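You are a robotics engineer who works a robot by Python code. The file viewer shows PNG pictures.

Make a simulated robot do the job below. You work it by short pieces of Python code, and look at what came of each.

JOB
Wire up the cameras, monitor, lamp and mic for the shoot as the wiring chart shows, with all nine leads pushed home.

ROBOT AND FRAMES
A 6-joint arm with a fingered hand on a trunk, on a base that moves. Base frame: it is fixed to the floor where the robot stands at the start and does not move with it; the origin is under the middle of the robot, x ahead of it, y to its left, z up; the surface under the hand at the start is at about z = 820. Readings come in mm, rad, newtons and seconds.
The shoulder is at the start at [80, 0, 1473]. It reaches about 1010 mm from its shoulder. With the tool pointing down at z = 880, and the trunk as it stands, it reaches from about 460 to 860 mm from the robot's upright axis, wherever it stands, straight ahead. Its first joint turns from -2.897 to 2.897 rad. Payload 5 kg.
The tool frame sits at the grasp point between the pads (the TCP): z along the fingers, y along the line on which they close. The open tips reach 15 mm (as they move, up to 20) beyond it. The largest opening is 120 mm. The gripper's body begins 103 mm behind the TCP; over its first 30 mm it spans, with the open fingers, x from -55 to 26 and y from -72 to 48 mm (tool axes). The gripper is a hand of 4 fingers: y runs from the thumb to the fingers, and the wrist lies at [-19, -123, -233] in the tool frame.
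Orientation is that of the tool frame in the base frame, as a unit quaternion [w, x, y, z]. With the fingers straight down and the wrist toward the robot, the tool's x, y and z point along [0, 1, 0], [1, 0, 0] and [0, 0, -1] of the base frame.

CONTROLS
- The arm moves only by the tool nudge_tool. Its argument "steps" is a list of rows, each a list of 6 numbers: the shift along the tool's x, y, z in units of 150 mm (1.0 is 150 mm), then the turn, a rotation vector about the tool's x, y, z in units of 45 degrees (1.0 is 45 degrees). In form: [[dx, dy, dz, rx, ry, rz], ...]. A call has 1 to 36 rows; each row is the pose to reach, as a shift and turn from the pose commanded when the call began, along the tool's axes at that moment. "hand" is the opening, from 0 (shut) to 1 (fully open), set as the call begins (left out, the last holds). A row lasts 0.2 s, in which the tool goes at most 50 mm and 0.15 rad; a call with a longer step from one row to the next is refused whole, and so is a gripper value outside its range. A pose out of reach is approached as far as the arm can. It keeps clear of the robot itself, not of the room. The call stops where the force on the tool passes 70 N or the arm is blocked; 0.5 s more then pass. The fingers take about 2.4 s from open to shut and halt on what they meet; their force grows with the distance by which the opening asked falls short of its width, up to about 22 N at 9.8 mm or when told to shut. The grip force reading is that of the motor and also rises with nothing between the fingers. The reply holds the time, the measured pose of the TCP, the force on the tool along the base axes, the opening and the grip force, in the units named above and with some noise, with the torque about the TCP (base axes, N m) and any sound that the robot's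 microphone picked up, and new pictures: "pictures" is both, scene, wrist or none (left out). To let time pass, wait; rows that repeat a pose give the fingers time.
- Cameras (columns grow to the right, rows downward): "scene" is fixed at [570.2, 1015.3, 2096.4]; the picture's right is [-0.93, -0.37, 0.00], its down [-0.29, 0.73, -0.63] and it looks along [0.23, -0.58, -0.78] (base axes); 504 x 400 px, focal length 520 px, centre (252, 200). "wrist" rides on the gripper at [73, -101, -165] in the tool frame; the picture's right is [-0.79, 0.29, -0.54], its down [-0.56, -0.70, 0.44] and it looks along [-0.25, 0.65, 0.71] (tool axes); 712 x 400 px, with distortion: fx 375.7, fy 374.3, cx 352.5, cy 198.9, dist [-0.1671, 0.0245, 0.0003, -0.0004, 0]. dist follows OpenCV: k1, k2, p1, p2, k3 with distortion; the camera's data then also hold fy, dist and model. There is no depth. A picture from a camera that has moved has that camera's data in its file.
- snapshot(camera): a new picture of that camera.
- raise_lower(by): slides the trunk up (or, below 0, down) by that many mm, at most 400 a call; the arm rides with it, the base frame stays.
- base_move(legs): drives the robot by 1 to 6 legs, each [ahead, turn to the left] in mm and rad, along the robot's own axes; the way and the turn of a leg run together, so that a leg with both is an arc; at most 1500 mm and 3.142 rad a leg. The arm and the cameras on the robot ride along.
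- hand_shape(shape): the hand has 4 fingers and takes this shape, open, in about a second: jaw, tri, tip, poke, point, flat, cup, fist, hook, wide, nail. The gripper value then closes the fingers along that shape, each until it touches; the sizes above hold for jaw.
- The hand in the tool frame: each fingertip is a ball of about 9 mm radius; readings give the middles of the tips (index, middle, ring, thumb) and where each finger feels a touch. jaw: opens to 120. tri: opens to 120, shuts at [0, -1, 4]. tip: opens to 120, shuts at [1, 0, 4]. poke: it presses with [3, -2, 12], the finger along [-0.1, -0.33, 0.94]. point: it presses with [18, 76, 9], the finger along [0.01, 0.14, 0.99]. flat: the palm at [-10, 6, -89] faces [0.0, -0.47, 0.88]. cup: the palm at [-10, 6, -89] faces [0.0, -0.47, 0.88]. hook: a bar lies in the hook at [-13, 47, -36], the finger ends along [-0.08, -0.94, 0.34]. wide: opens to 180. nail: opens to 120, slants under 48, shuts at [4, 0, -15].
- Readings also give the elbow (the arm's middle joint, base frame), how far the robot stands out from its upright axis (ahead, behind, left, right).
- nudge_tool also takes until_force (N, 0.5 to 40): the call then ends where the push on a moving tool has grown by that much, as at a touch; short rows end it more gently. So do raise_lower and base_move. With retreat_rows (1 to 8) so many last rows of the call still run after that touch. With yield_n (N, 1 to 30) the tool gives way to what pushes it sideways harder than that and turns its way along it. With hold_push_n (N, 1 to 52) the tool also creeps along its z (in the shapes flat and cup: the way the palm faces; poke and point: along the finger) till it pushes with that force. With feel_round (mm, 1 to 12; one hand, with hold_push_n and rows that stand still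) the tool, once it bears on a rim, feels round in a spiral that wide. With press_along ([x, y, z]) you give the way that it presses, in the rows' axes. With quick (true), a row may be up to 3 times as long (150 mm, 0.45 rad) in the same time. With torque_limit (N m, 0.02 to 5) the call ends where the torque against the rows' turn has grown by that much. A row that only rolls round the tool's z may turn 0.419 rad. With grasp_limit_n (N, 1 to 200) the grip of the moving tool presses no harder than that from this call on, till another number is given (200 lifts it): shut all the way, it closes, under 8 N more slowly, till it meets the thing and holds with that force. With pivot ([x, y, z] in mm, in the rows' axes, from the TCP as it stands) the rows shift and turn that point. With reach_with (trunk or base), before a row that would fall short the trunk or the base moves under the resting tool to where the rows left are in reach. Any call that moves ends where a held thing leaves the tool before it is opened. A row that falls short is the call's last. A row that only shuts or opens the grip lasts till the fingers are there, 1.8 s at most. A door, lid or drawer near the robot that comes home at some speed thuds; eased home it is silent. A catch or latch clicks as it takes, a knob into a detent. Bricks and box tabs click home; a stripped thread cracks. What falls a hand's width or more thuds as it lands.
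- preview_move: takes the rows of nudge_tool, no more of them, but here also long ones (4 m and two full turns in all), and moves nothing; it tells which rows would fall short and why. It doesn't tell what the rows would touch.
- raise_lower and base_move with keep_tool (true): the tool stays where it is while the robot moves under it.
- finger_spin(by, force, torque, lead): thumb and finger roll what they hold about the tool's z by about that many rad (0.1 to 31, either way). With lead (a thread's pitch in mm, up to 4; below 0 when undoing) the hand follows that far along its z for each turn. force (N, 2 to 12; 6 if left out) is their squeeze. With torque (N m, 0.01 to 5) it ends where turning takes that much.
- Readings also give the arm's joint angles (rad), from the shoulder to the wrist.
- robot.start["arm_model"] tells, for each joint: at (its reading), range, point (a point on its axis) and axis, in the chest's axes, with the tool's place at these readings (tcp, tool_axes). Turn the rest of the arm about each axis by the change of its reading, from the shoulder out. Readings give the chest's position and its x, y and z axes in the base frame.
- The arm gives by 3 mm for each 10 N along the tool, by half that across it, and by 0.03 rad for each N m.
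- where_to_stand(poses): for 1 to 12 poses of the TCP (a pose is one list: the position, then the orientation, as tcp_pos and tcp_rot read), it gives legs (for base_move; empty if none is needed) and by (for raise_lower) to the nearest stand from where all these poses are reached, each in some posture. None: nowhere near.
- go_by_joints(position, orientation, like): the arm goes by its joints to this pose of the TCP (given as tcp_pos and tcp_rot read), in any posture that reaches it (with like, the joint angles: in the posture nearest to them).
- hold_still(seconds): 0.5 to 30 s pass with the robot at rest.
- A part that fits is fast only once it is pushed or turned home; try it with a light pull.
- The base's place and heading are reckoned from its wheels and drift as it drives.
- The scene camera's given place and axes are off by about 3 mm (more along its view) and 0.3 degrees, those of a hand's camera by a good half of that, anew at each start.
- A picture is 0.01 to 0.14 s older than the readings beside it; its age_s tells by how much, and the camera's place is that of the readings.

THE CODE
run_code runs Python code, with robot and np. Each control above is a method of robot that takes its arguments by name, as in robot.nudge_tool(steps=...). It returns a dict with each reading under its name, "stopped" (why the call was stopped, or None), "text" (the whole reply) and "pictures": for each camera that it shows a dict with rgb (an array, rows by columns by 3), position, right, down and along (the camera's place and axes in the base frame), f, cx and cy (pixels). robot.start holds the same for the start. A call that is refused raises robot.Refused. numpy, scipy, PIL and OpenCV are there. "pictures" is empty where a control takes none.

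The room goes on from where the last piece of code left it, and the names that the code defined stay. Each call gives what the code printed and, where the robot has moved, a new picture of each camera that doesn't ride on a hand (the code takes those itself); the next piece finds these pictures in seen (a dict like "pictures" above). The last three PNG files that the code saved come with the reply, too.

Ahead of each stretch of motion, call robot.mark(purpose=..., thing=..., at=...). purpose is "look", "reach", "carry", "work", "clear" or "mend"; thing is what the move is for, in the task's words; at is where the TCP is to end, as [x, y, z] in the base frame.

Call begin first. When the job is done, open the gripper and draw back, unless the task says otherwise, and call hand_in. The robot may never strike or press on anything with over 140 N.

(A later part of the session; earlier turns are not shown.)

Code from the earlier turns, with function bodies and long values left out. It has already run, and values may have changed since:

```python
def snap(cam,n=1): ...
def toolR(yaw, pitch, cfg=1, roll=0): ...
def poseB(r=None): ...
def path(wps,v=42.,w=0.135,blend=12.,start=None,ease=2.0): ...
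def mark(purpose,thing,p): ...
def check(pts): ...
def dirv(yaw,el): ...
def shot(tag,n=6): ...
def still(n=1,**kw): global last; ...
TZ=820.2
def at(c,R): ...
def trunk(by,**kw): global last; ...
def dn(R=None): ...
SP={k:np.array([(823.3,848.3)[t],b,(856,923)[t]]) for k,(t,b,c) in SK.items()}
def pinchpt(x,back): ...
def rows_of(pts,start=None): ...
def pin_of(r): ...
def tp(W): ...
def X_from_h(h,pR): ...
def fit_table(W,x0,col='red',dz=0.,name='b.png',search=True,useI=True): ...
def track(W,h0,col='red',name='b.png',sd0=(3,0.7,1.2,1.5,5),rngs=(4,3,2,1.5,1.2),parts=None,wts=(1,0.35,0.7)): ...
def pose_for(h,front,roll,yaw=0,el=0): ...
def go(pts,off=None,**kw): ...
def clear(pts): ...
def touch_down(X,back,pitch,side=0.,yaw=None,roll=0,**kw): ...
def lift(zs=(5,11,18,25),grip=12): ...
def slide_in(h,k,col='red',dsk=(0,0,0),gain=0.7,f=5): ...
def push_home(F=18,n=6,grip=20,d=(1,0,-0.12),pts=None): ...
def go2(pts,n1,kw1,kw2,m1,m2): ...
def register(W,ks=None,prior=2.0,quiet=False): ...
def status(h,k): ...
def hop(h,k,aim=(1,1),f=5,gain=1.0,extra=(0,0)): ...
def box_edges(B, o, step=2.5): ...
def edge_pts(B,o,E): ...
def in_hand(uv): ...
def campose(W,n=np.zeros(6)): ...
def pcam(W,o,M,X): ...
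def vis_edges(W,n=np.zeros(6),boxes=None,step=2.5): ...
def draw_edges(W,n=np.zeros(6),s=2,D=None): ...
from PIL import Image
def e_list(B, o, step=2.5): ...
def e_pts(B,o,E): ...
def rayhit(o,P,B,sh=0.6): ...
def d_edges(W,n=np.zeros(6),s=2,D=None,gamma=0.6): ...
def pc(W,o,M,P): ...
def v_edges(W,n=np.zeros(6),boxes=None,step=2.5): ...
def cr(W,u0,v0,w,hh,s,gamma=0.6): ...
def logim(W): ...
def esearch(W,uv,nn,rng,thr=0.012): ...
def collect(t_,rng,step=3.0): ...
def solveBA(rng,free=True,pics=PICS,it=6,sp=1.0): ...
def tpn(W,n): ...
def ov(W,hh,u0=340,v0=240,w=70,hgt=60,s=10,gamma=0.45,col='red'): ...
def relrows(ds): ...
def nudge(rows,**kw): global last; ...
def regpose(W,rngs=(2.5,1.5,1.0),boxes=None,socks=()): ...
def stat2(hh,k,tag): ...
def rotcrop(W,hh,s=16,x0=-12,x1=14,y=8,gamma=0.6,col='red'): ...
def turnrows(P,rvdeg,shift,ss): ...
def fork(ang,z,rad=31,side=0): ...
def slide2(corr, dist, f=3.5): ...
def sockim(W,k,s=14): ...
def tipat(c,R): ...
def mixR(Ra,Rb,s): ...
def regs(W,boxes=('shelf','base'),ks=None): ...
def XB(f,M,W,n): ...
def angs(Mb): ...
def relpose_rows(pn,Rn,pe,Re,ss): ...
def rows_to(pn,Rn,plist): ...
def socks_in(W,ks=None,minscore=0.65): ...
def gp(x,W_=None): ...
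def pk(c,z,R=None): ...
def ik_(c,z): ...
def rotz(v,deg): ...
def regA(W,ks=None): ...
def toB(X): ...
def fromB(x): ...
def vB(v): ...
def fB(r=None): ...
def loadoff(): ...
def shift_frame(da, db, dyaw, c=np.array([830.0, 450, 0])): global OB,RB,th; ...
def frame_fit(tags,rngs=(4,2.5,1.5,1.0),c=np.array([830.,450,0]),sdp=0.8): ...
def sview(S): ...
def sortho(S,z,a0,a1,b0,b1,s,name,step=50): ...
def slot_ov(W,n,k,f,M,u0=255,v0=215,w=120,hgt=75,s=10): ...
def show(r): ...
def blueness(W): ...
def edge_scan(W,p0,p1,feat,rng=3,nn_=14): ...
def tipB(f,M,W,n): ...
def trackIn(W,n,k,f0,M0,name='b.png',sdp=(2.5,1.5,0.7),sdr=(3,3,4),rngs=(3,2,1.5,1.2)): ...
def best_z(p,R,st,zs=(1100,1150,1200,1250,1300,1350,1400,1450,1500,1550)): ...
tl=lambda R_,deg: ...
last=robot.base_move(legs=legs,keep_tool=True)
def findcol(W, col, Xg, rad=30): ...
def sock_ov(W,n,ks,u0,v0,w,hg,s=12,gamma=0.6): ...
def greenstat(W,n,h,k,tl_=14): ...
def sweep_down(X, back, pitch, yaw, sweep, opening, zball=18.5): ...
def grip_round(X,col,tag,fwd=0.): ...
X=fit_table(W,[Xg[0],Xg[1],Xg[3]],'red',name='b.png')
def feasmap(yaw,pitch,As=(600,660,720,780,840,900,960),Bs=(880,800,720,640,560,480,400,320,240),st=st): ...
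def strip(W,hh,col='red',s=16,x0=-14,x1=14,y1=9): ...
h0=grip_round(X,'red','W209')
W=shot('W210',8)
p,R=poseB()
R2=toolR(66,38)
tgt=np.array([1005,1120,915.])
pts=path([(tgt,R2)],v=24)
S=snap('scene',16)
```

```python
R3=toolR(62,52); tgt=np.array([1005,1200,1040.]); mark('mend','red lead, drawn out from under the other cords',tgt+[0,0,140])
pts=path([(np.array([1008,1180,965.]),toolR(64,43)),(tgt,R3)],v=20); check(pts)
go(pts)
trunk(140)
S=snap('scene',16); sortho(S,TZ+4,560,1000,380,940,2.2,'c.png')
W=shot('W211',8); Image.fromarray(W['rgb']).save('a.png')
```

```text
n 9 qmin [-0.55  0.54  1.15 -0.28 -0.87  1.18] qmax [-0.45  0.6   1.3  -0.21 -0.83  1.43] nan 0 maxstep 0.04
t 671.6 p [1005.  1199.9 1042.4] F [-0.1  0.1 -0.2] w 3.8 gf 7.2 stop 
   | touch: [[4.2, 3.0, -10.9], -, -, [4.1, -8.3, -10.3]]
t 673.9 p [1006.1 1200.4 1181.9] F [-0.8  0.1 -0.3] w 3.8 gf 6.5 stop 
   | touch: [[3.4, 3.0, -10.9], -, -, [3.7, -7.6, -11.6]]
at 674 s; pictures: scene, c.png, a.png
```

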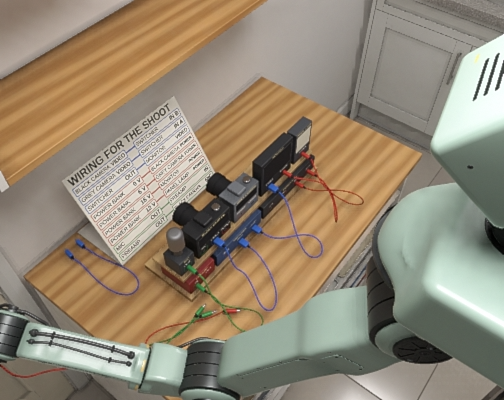

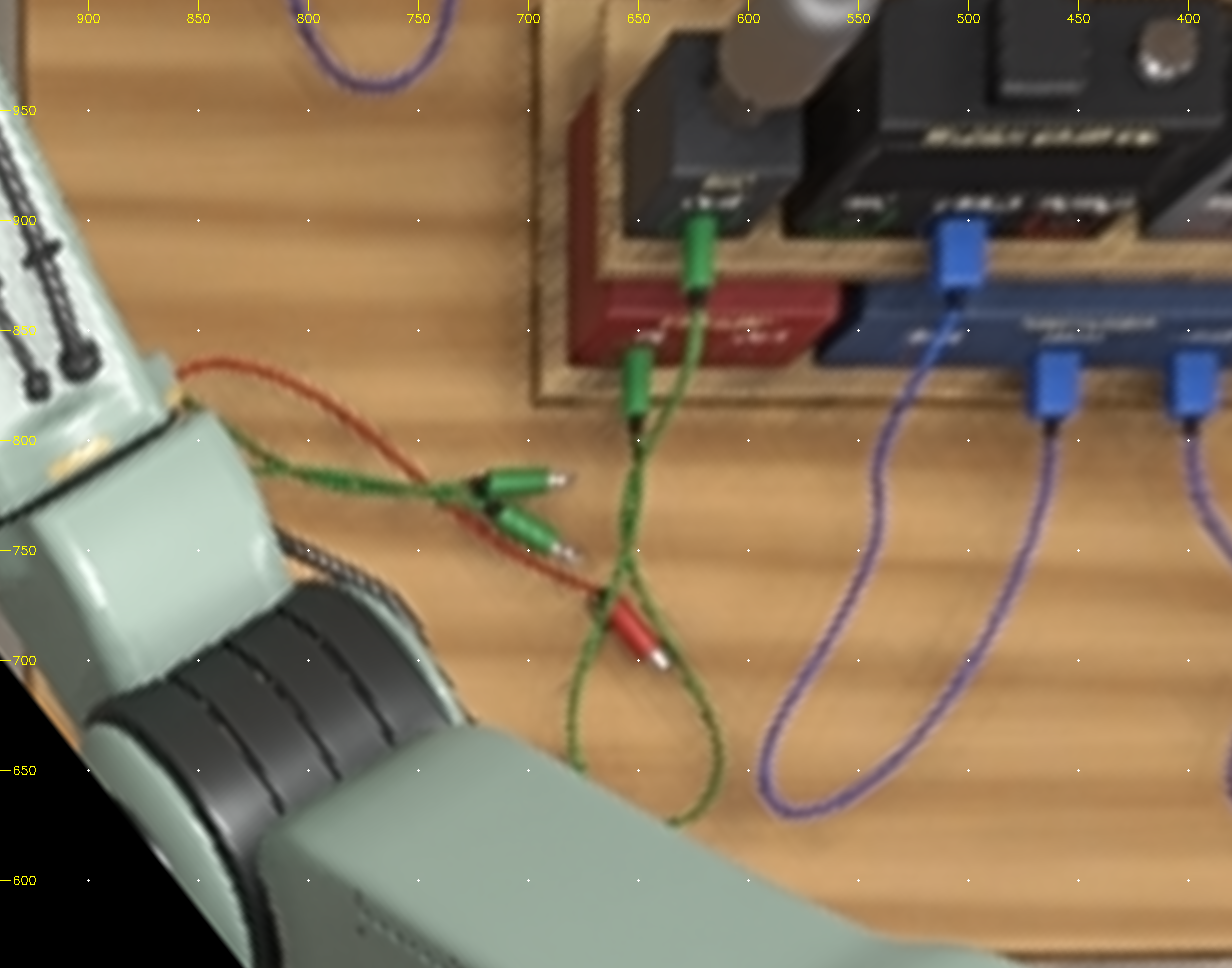

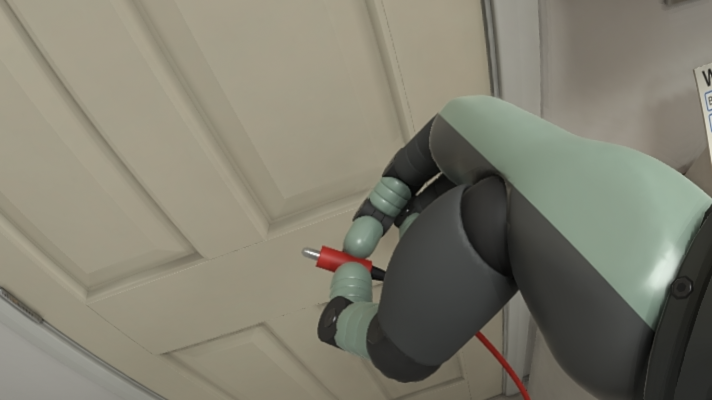

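```python
R4=toolR(35,68); tgt=np.array([900,850,1300.]); mark('mend','red lead, hung clear above the bench',tgt)
pts=path([(np.array([960,1060,1215.]),toolR(52,58)),(np.array([910,900,1262.]),toolR(40,66)),(tgt,R4)],v=26); q=check(pts)
go(pts)
S=snap('scene',16); sortho(S,TZ+4,560,1100,380,1000,1.8,'c.png')
W=shot('W212',8); Image.fromarray(W['rgb']).save('a.png')
```

```text
n 17 qmin [-0.54  0.11  1.34 -0.27 -1.13  1.42] qmax [-0.14  0.58  2.26 -0.24 -0.89  1.5 ] nan 0 maxstep 0.09
t 678.2 p [ 898.5  848.2 1300.7] F [ 0.3  0.7 -0.2] w 3.2 gf 7.0 stop 
   | touch: [[3.5, 3.1, -11.7], -, -, [3.9, -6.9, -9.7]]
at 679 s; pictures: scene, c.png, a.png
```

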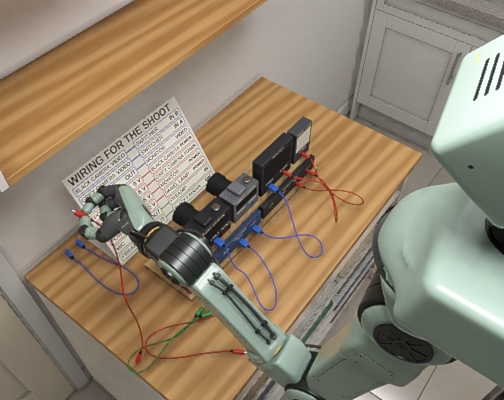

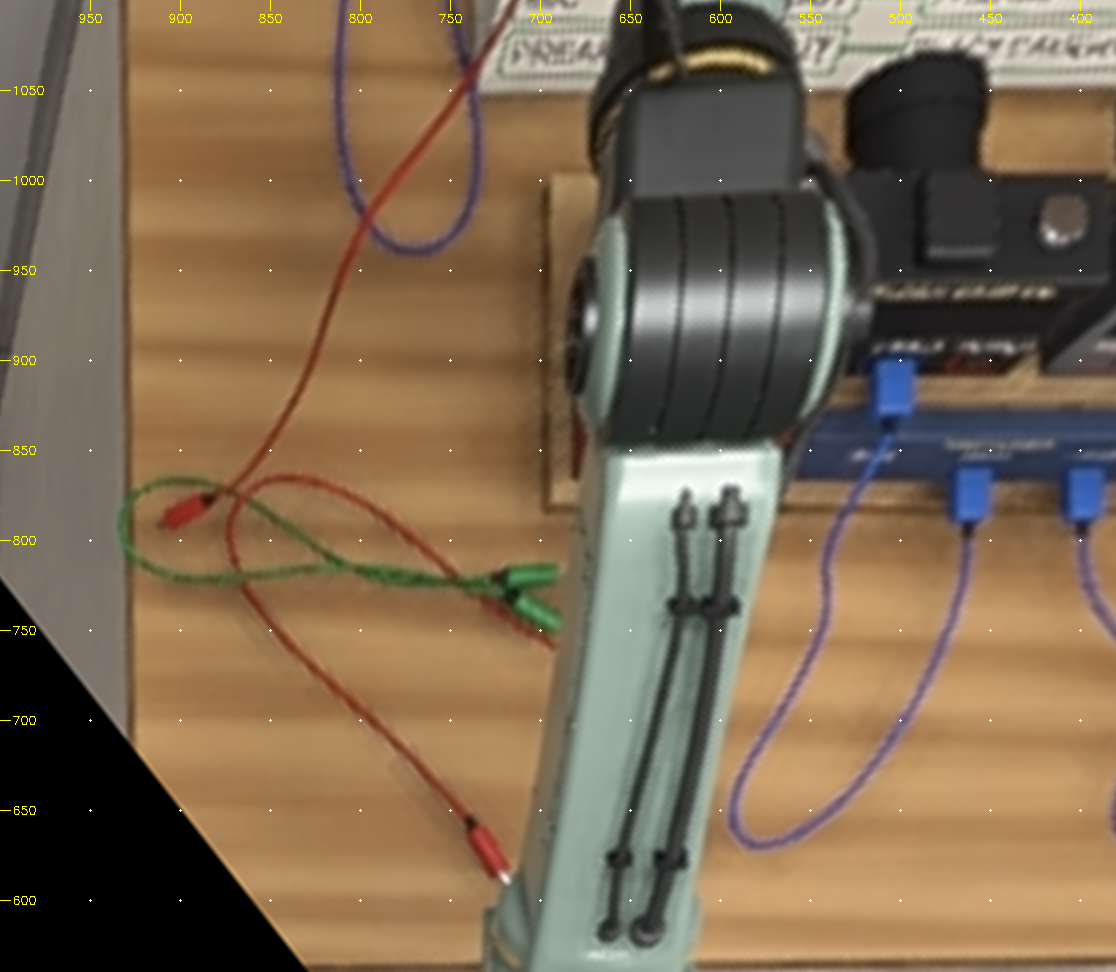

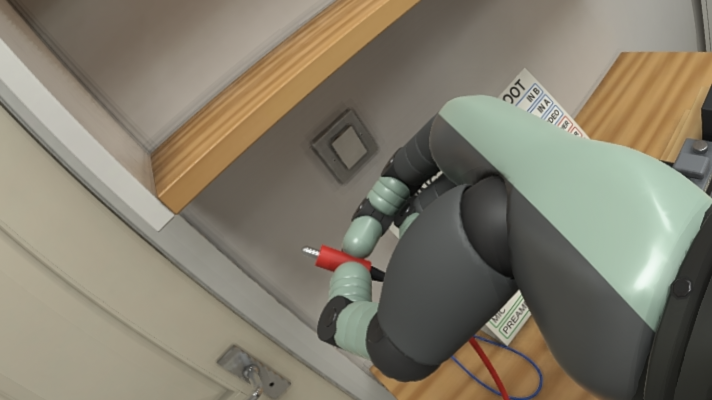

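```python
R5=toolR(32,76); tgt=np.array([935,845,1372.])
pts=path([(np.array([895,865,1360.]),toolR(34,74)),(tgt,R5)],v=14); q=check(pts)
cam=np.array([p_+R_@np.array([73,-101,-165.]) for p_,R_ in pts]); print(cam.max(0).round(0))
go(pts)
robot.hold_still(seconds=1.0)
S=snap('scene',4); sortho(S,TZ+4,700,1150,640,1000,2.2,'c.png')
W=shot('W213',4); Image.fromarray(W['rgb']).save('a.png')
```

```text
n 9 qmin [-0.19  0.12  2.23 -0.29 -1.17  1.51] qmax [-0.14  0.25  2.32 -0.24 -1.12  1.59] nan 0 maxstep 0.03
[ 761.  870. 1483.]
t 681.5 p [ 933.7  846.5 1373.6] F [-0.1 -0.  -0.2] w 3.2 gf 6.8 stop 
   | touch: [[4.4, 2.6, -11.1], -, -, [3.5, -7.1, -9.5]]
at 684 s; pictures: scene, c.png, a.png
```

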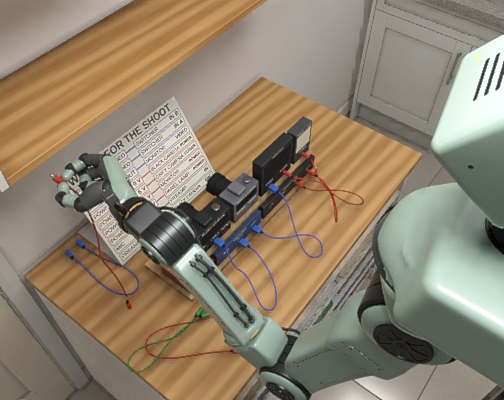

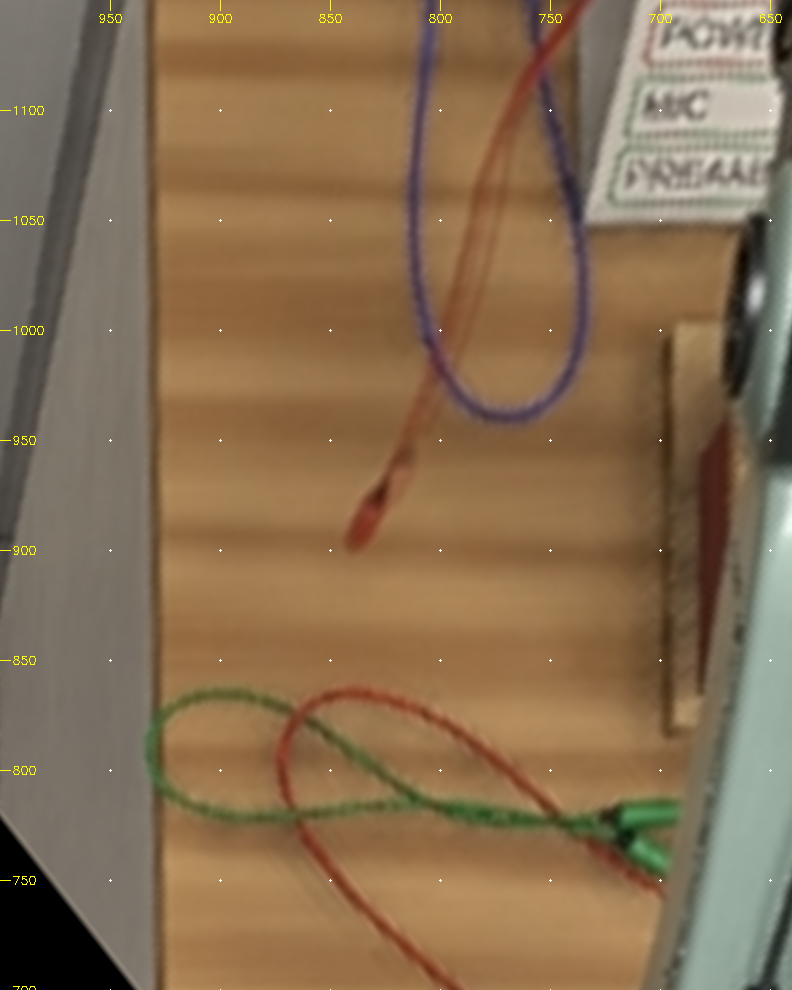

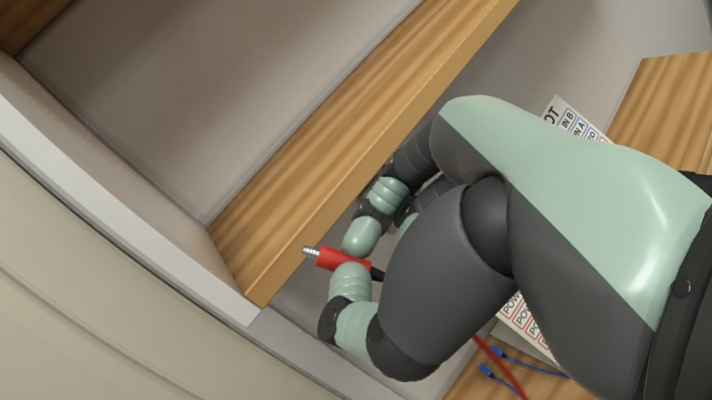

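```python
k='GC_PWR'
pe,Re=pose_for(h0,SP[k]+[-26,0,0],0)
wpsA=[(np.array([945,830,1345.]),toolR(32,75)),(np.array([915,795,1322.]),toolR(30,73)),(np.array([860,735,1290.]),toolR(24,68)),(np.array([800,665,1235.]),toolR(15,62))]
ptsA=path(wpsA,v=20); check(ptsA); clear(ptsA)
mark('carry','red lead plug to GREY CAMERA POWER',pose_for(h0,SP[k],0)[0])
go(ptsA)
S=snap('scene',8); sortho(S,TZ+4,700,1050,600,950,2.6,'c.png')
```

```text
n 16 qmin [-0.13 -0.16  2.19 -0.3  -1.12  1.5 ] qmax [ 0.17  0.25  2.41 -0.22 -1.06  1.59] nan 0 maxstep 0.04
clearance cam, wrist, body [397. 363. 260.] at rows [15  4 12]
t 688.2 p [ 800.9  666.7 1232.8] F [ 0.1 -0.4  0.2] w 3.2 gf 6.8 stop 
   | touch: [[3.8, 3.1, -9.5], -, -, [4.2, -6.8, -9.1]]
at 689 s; pictures: scene, c.png
```

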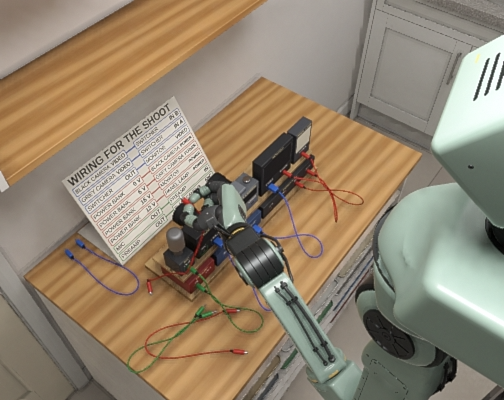

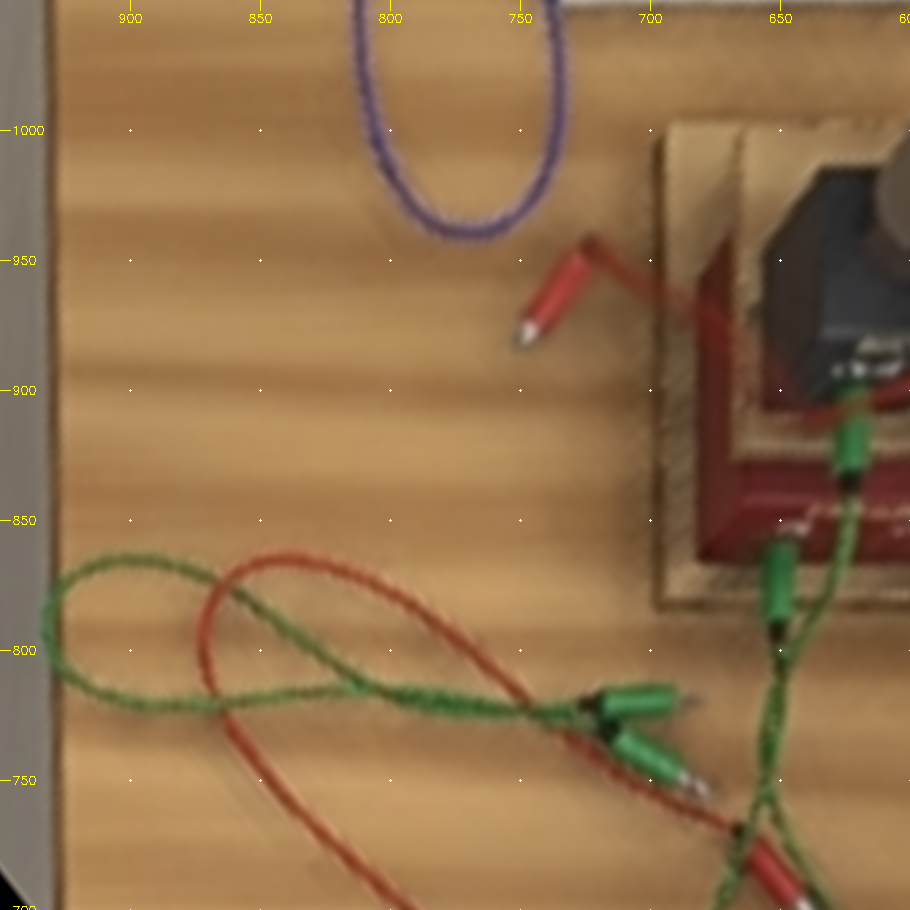

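```python
tgt=np.array([770,1135,1200.]); mark('mend','far end of the red lead, towed away from the rack',tgt)
pts=path([(np.array([800,880,1235.]),toolR(35,64)),(tgt,toolR(50,60))],v=30); q=check(pts)
go(pts)
S=snap('scene',8); sortho(S,TZ+4,700,1050,600,950,2.6,'c.png')
```

```text
n 17 qmin [-0.85 -0.19  2.09 -0.7  -1.2   1.54] qmax [ 0.13  0.06  2.42 -0.33 -1.09  1.86] nan 0 maxstep 0.08
t 693.2 p [ 767.8 1135.6 1200.3] F [-0.  -0.3 -0.3] w 3.5 gf 6.3 stop 
   | touch: [[2.7, 2.5, -11.1], -, -, [2.6, -7.6, -9.7]]
at 694 s; pictures: scene, c.png
```

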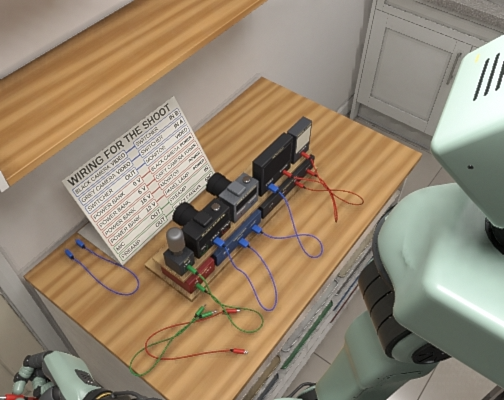

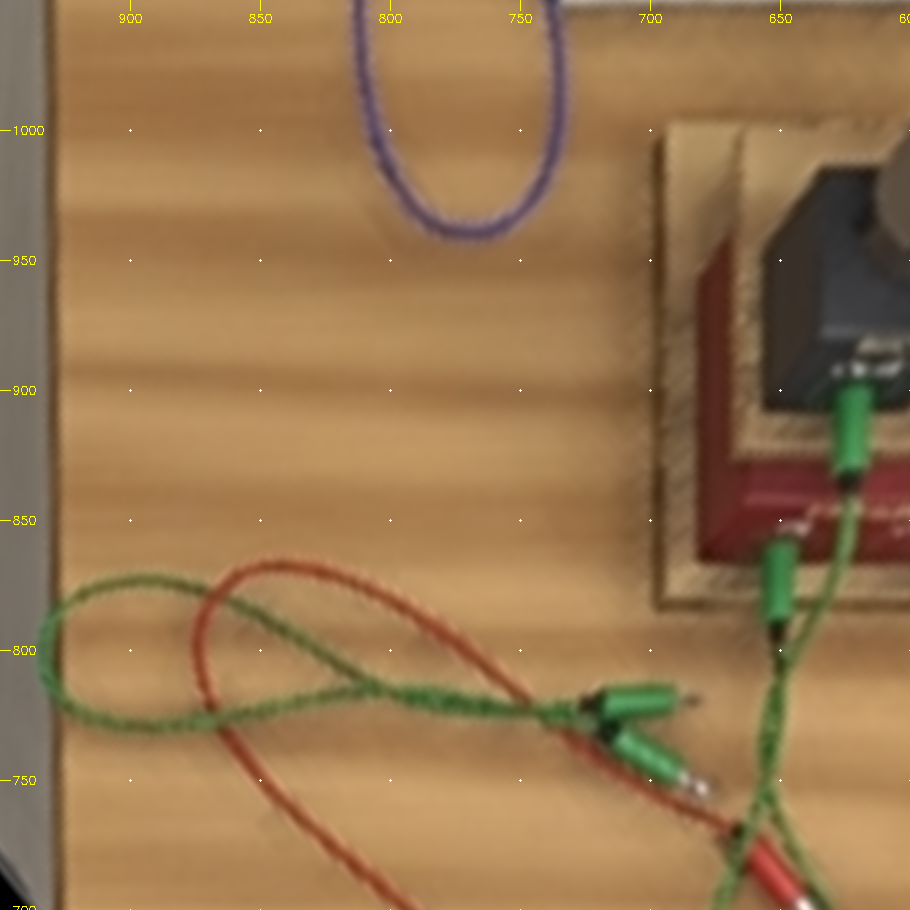

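```python
sortho(S,TZ+4,540,900,20,560,2.2,'c.png')
wpsB=[(np.array([790,1135,1400.]),toolR(45,76)),(np.array([825,930,1425.]),toolR(18,80)),(np.array([820,770,1465.]),toolR(-8,84)),(np.array([805,590,1465.]),toolR(-10,84)),(np.array([765,400,1440.]),toolR(5,82)),(np.array([745,310,1400.]),toolR(15,78))]
ptsB=path(wpsB,v=26); q=check(ptsB); print(len(ptsB)); print(q[::4].round(2))
for i0 in (0,):
    print(robot.preview_move(steps=rows_of(ptsB[::2][:36]))['text'][:400])
```

```text
n 42 qmin [-0.87  0.07  2.04 -1.24 -1.52  0.97] qmax [ 1.15  0.41  2.55  0.78 -1.21  1.91] nan 0 maxstep 0.16
42
[[-0.86  0.07  2.11 -0.7  -1.21  1.86]
 [-0.86  0.18  2.21 -0.73 -1.29  1.84]
 [-0.85  0.29  2.28 -0.78 -1.35  1.82]
 [-0.76  0.26  2.36 -0.91 -1.41  1.85]
 [-0.64  0.25  2.4  -1.02 -1.45  1.88]
 [-0.53  0.29  2.41 -1.19 -1.5   1.9 ]
 [-0.32  0.29  2.46 -1.13 -1.48  1.86]
 [-0.    0.25  2.53 -0.84 -1.41  1.78]
 [ 0.44  0.22  2.54 -0.3  -1.3   1.61]
 [ 0.85  0.28  2.39  0.27 -1.22  1.36]
 [ 1.13  0.39  2.08  0.74 -1.22  1.01]]
every row is in reach
fingertips at the last pose, as now bent (base frame): [[808.0, 89.0, 1416.0], [751.0, 105.0, 1410.0], [738.0, 106.0, 1390.0], [806.0, 115.0, 1413.0]]
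at 697 s; pictures: scene, c.png
```

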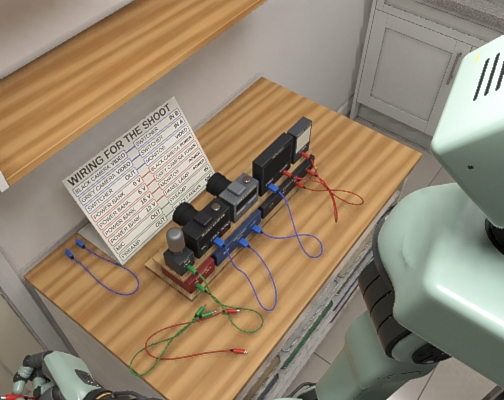

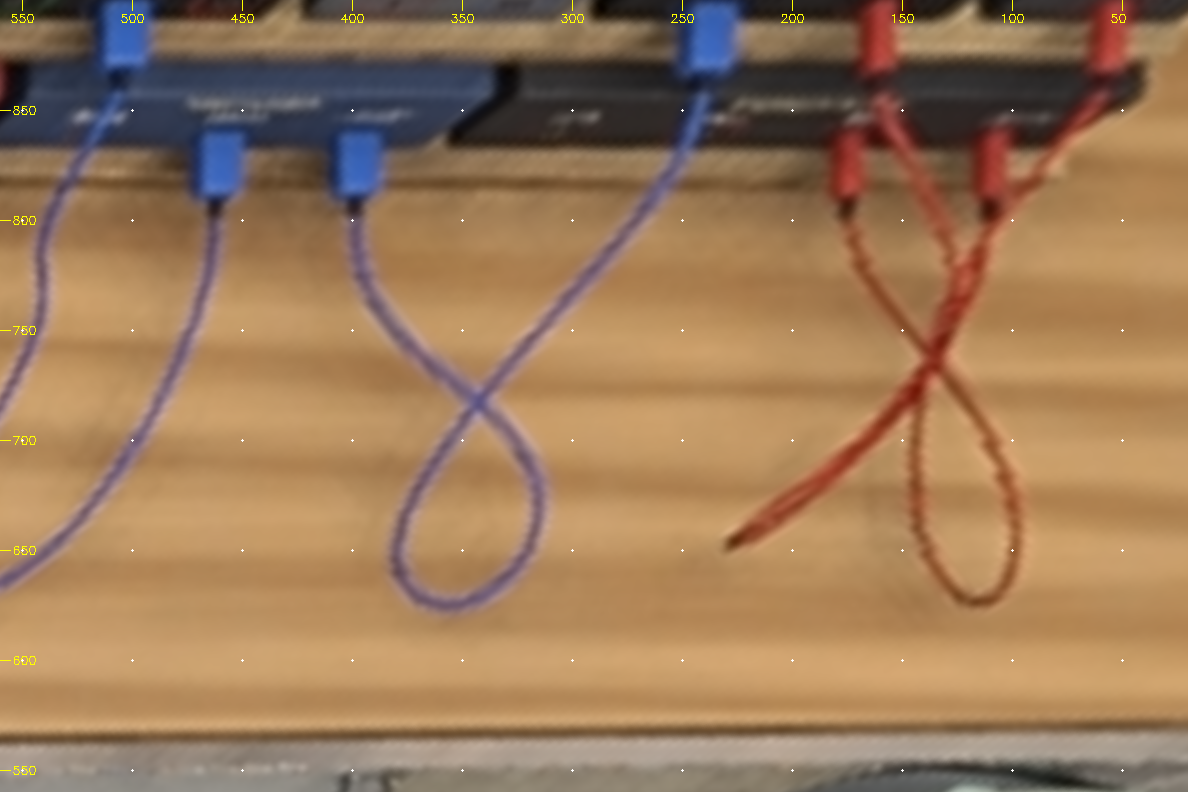

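```python
W=shot('W214',8); hq=track(W,h0,'red',sd0=(3,0.7,1.5,0.5,5)); print(h0.round(1))
mark('carry','red lead, hanging, to the right side of the bench',wpsB[-1][0])
ptsB=path(wpsB,v=31); print(len(ptsB))
go(ptsB[:36])
if len(ptsB)>36: go(ptsB[36:])
robot.hold_still(seconds=1.5)
S=snap('scene',1); sortho(S,TZ+4,540,900,20,560,2.2,'c.png')
```

```text
held [21.7 -4.6 -6.1 -4.9 14.8] res 0.09 | back 19.1 axis-pin [-1.3 -0.8  4.5] | bench [ 767.9 1142.8 1222.1   56.6   45. ]
[20.9 -3.9 -4.1 -4.9 24.3]
36
t 708.4 p [ 746.2  307.3 1405.2] F [ 0.8 -0.5 -0.7] w 2.1 gf 6.9 stop 
   | touch: [[1.9, 2.7, -8.6], -, -, [2.5, -6.2, -9.3]]
at 710 s; pictures: scene, b.png, c.png
```

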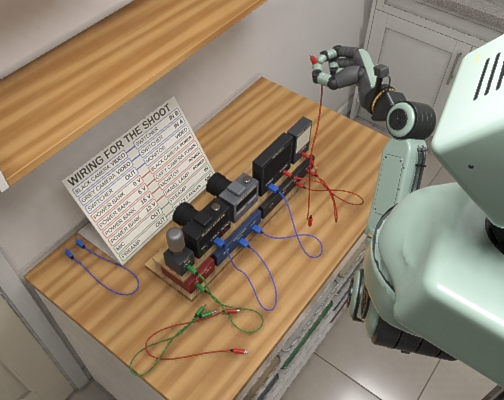

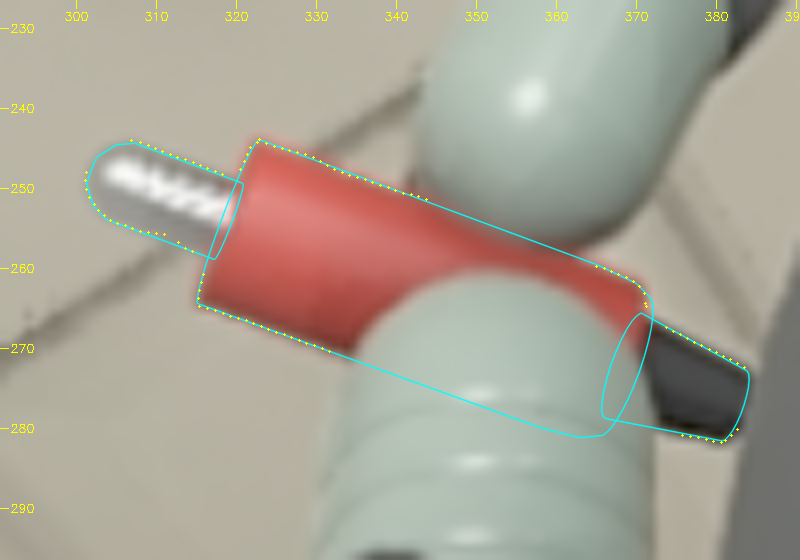

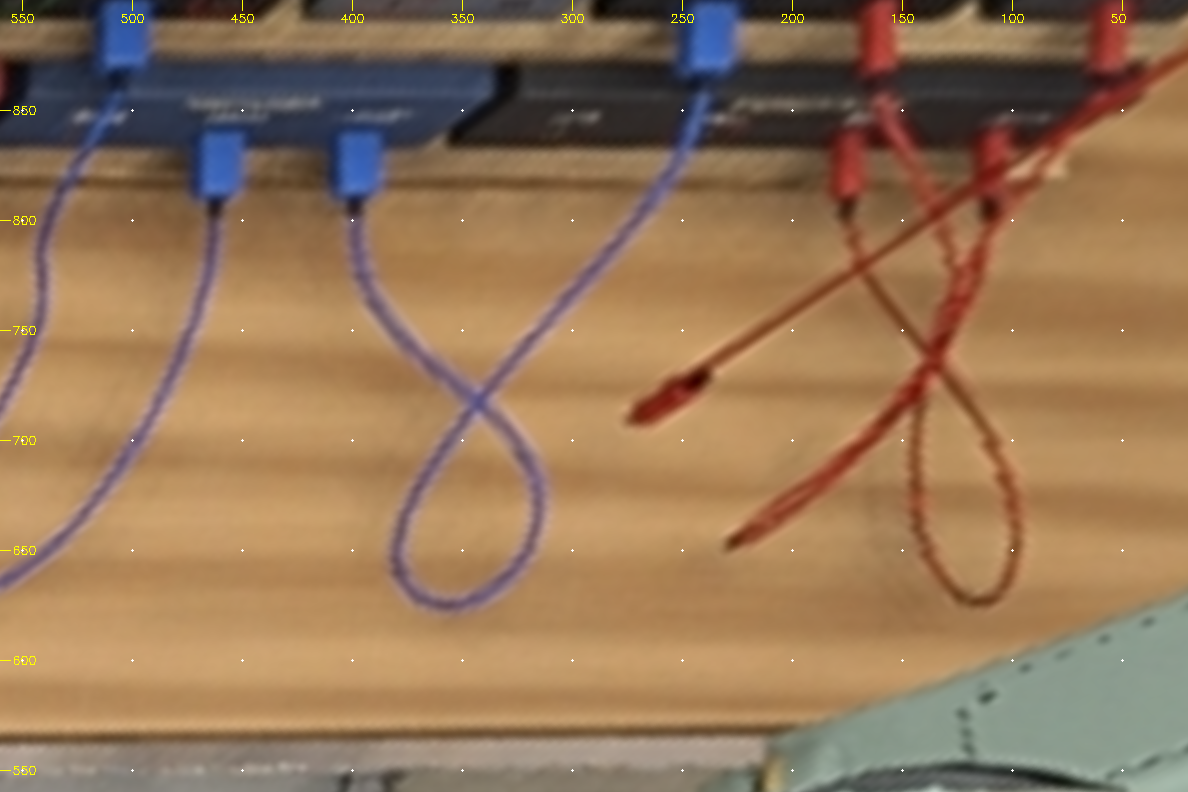

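```python
wpsC=[(np.array([806,244,1385.]),toolR(10,78)),(np.array([800,252,1335.]),toolR(8,78)),(np.array([778,278,1290.]),toolR(4,76)),(np.array([745,315,1190.]),toolR(0,68)),(np.array([705,370,1070.]),toolR(-3,52))]
ptsC=path(wpsC,v=17); q=check(ptsC); clear(ptsC)
mark('carry','far end of the red lead, laid before the power bank',wpsC[-1][0])
go(ptsC)
S=snap('scene',8); sortho(S,TZ+4,540,900,120,560,2.4,'c.png')
W=shot('W215',8); Image.fromarray(W['rgb']).save('a.png')
```

```text
n 28 qmin [ 0.91 -0.08  1.79  0.09 -1.21  0.93] qmax [ 1.14  0.51  2.02  0.78 -0.8   1.03] nan 0 maxstep 0.05
clearance cam, wrist, body [308. 337. 238.] at rows [27 27 27]
t 716.3 p [ 704.2  372.  1068.1] F [ 0.4  0.1 -0.4] w 2.4 gf 6.8 stop 
   | touch: [[2.3, 3.5, -8.9], -, -, [1.1, -7.4, -10.1]]
at 716 s; pictures: scene, c.png, a.png
```

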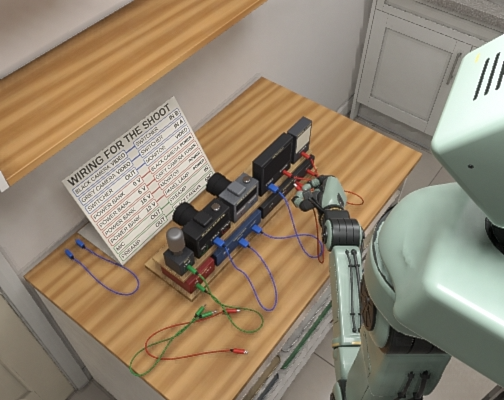

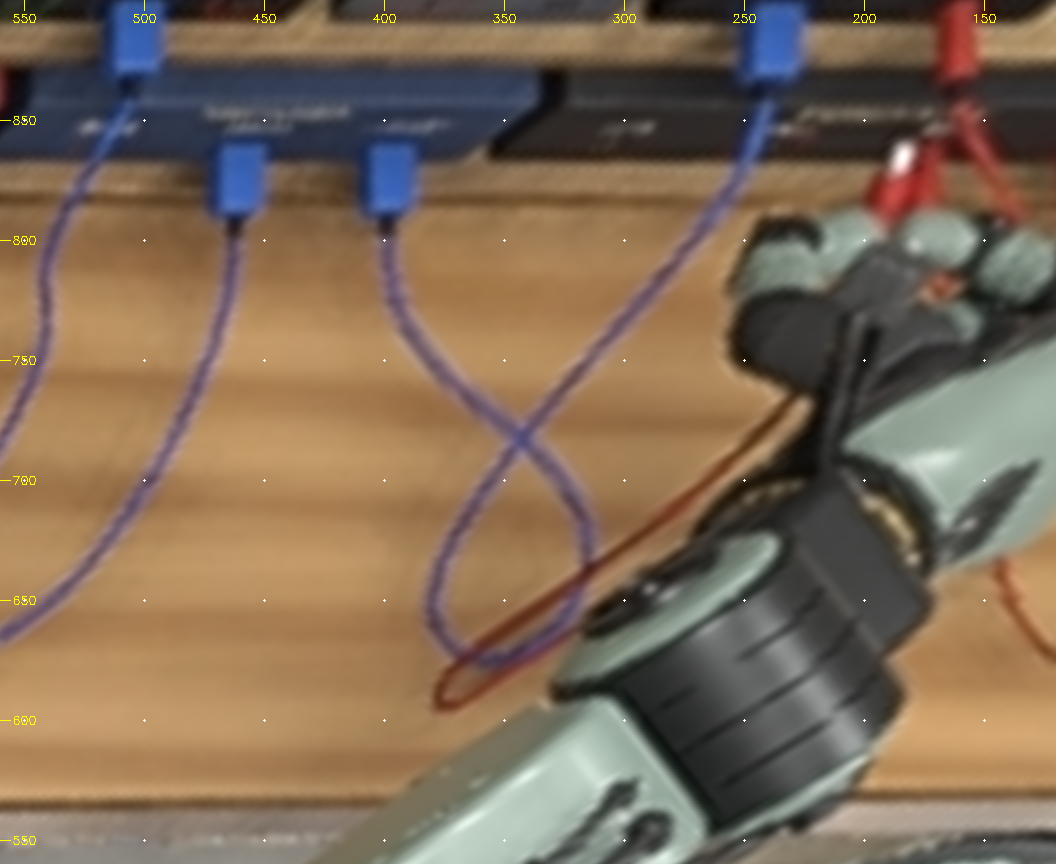

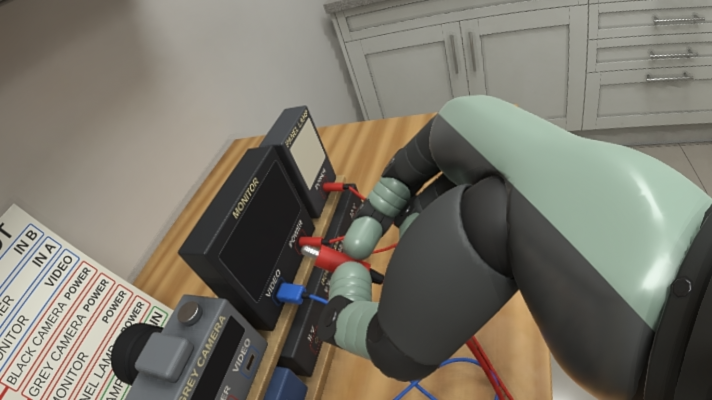

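```python
Rs=toolR(-5,24); cs=np.array([722.,428,TZ+11])
wpsD=[(np.array([690,455,975.]),toolR(-5,38)),(at(cs+[-12,14,62],Rs)[0],toolR(-5,27)),at(cs+[0,0,14],Rs)]
ptsD=path(wpsD,v=22); q=check(ptsD); clear(ptsD)
mark('mend','red plug, seated flat on the bench again',at(cs,Rs)[0])
go(ptsD)
S=snap('scene',8); sortho(S,TZ+4,500,900,120,560,2.4,'c.png')
W=shot('W216',8); Image.fromarray(W['rgb']).save('a.png'); hq=track(W,hq,'red',sd0=(3,0.7,1.5,0.7,8))
```

```text
n 14 qmin [ 0.59 -0.19  1.29 -0.57 -0.86  1.05] qmax [ 0.89  0.06  1.93  0.06 -0.77  1.52] nan 0 maxstep 0.1
clearance cam, wrist, body [101. 178. 120.] at rows [13 13 13]
t 719.6 p [724.6 426.3 828.4] F [ 0.6 -0.5  0.5] w 2.1 gf 6.5 stop 
   | touch: [[1.8, 3.6, -7.9], -, -, [1.9, -7.0, -9.0]]
held [21.2 -5.  -4.9 -4.9 15.7] res 0.09 | back 19.1 axis-pin [-1.6 -1.8  5.2] | bench [742.4 429.6 841.6  -0.3   8.5]
at 720 s; pictures: scene, c.png, a.png, b.png
```

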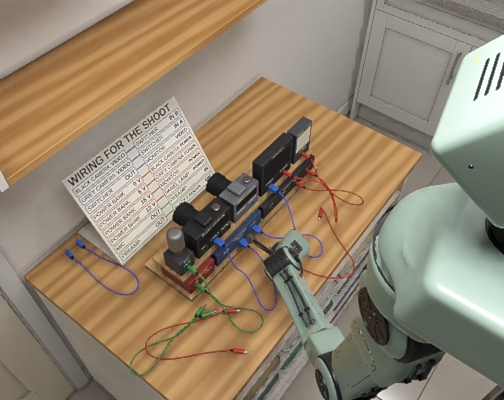

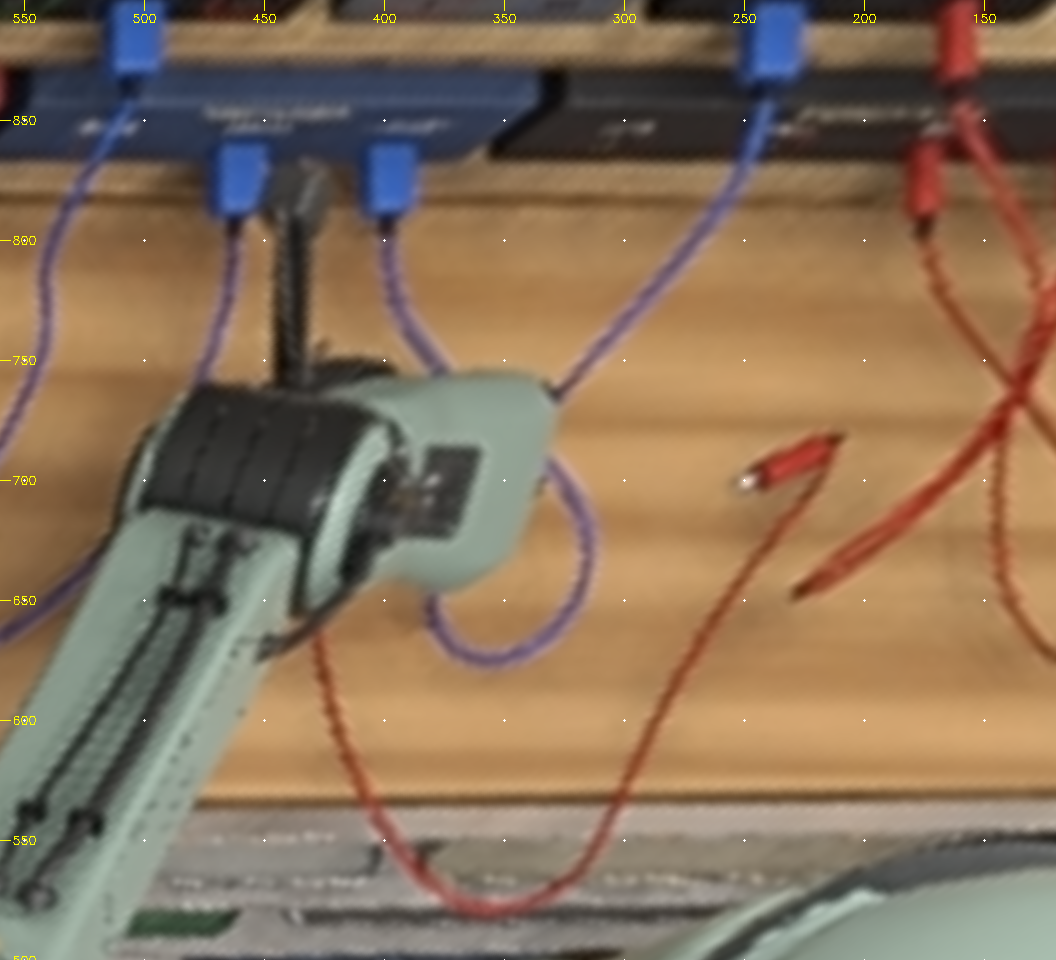

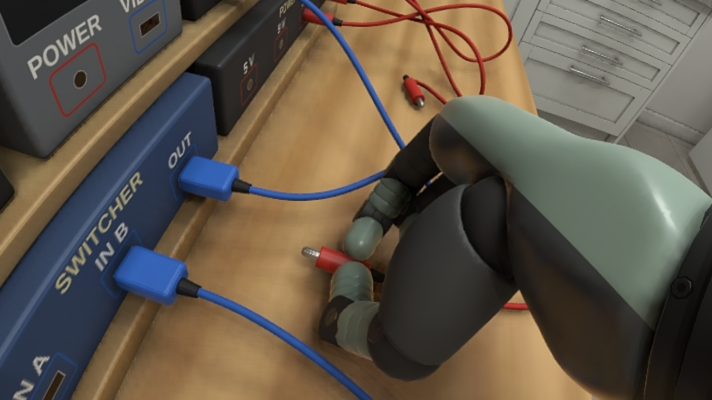

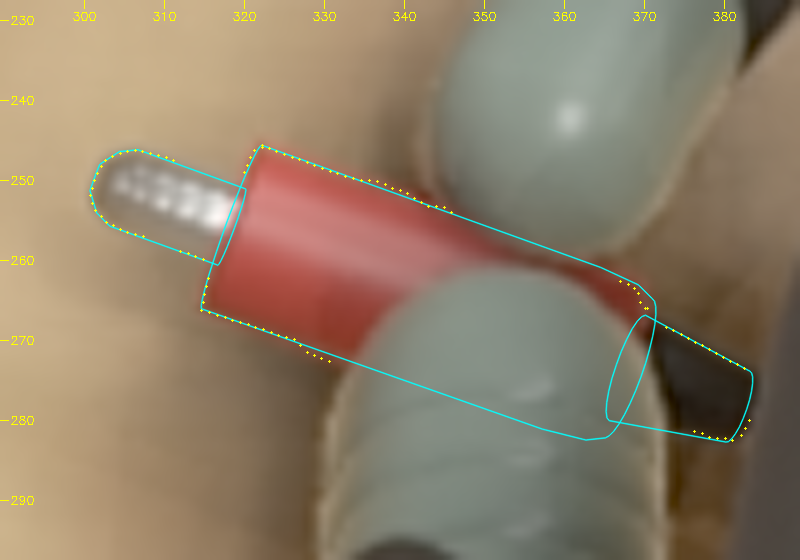

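```python
nudge(relrows([[0,0,-4],[0,0,-8],[0,0,-11],[0,0,-14],[0,0,-17]]),until_force=2.5)
still(2,hand=14/120,hold_push_n=3,press_along=dn())
p,R=poseB(); print([round((p+R@np.array(last['fingertips'][i]))[2]-TZ,1) for i in(0,3)])
W=shot('W217',8); Xq=X_from_h(h0,tp(W)); X=fit_table(W,[Xq[0],Xq[1],Xq[3]],'red',name='c.png')
print('back',((X[:3]-(p+R@pin_of(last)))@dirv(X[3],0)).round(1))
```

```text
t 721.1 p [725.5 426.1 818.2] F [ 0.1 -0.2  0.2] w 1.6 gf 8.9 stop stopped in row 5: the force on the
   | touch: [[2.7, 2.7, -7.8], -, -, [3.9, -8.1, -9.0]]
t 722.5 p [725.2 427.3 816.8] F [-0.1 -0.1  0.1] w 15.7 gf 0.1 stop 
   | mean F [-0.2  0.2  0.1]
[np.float64(12.3), np.float64(12.5)]
table [744.1 426.8 825.7  -1.1   0. ] res 0.19 n 157
back 21.3
at 723 s; pictures: scene, c.png
```

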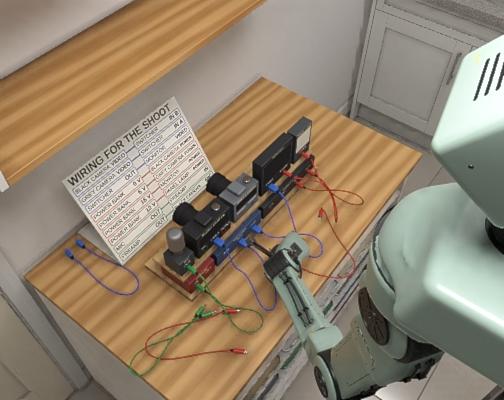

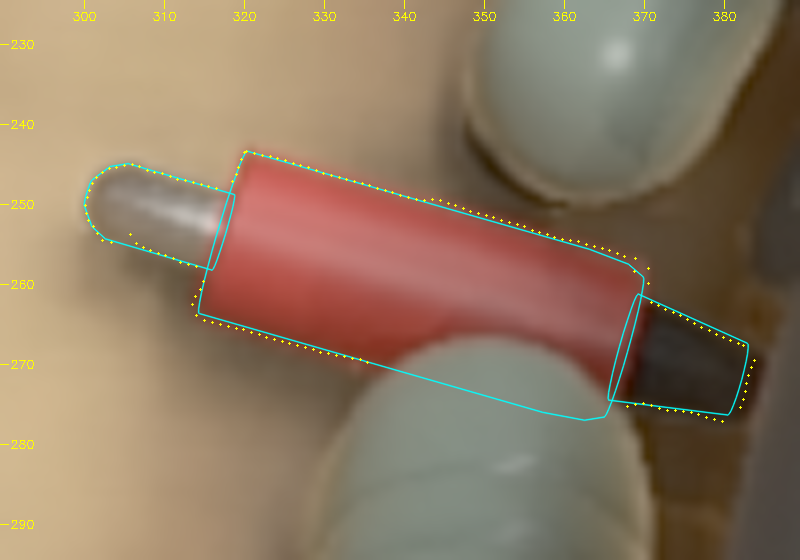

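```python
nudge(relrows([[0.3,0,-1.5],[0.6,0,-3],[0.6,0,-4.5]]),until_force=2.5)
p,R=poseB(); print([round((p+R@np.array(last['fingertips'][i]))[2]-TZ,1) for i in(0,3)])
h0=grip_round(X,'red','W218')
```

```text
t 723.8 p [726.2 426.5 813.1] F [ 0.7 -0.1  0. ] w 13.2 gf 5.1 stop stopped in row 3: the force on the
[np.float64(9.0), np.float64(10.8)]
t 725.0 p [726.3 426.2 813.1] F [0.3 0.5 1.4] w 7.7 gf 5.3 stop 
   | mean F [-0.5  0.8  3.2]
   | touch: [[4.2, 4.8, -14.4], -, -, [1.3, -7.2, -13.4]]
t 725.9 p [726.3 426.4 813.1] F [-0.6  1.1  1.8] w 6.5 gf 14.7 stop 
   | mean F [-0.4  1.   2.6]
   | touch: [[5.0, 4.1, -11.7], -, -, [4.4, -6.4, -10.7]]
table [745.  426.9 826.2  -0.6   0. ] res 0.1 n 123
h [22.4 -2.3 -4.3 -4.6 24.3] back 21.2 axis-pin [-1.5 -1.3  3. ]
at 726 s; pictures: scene, b.png, a.png
```

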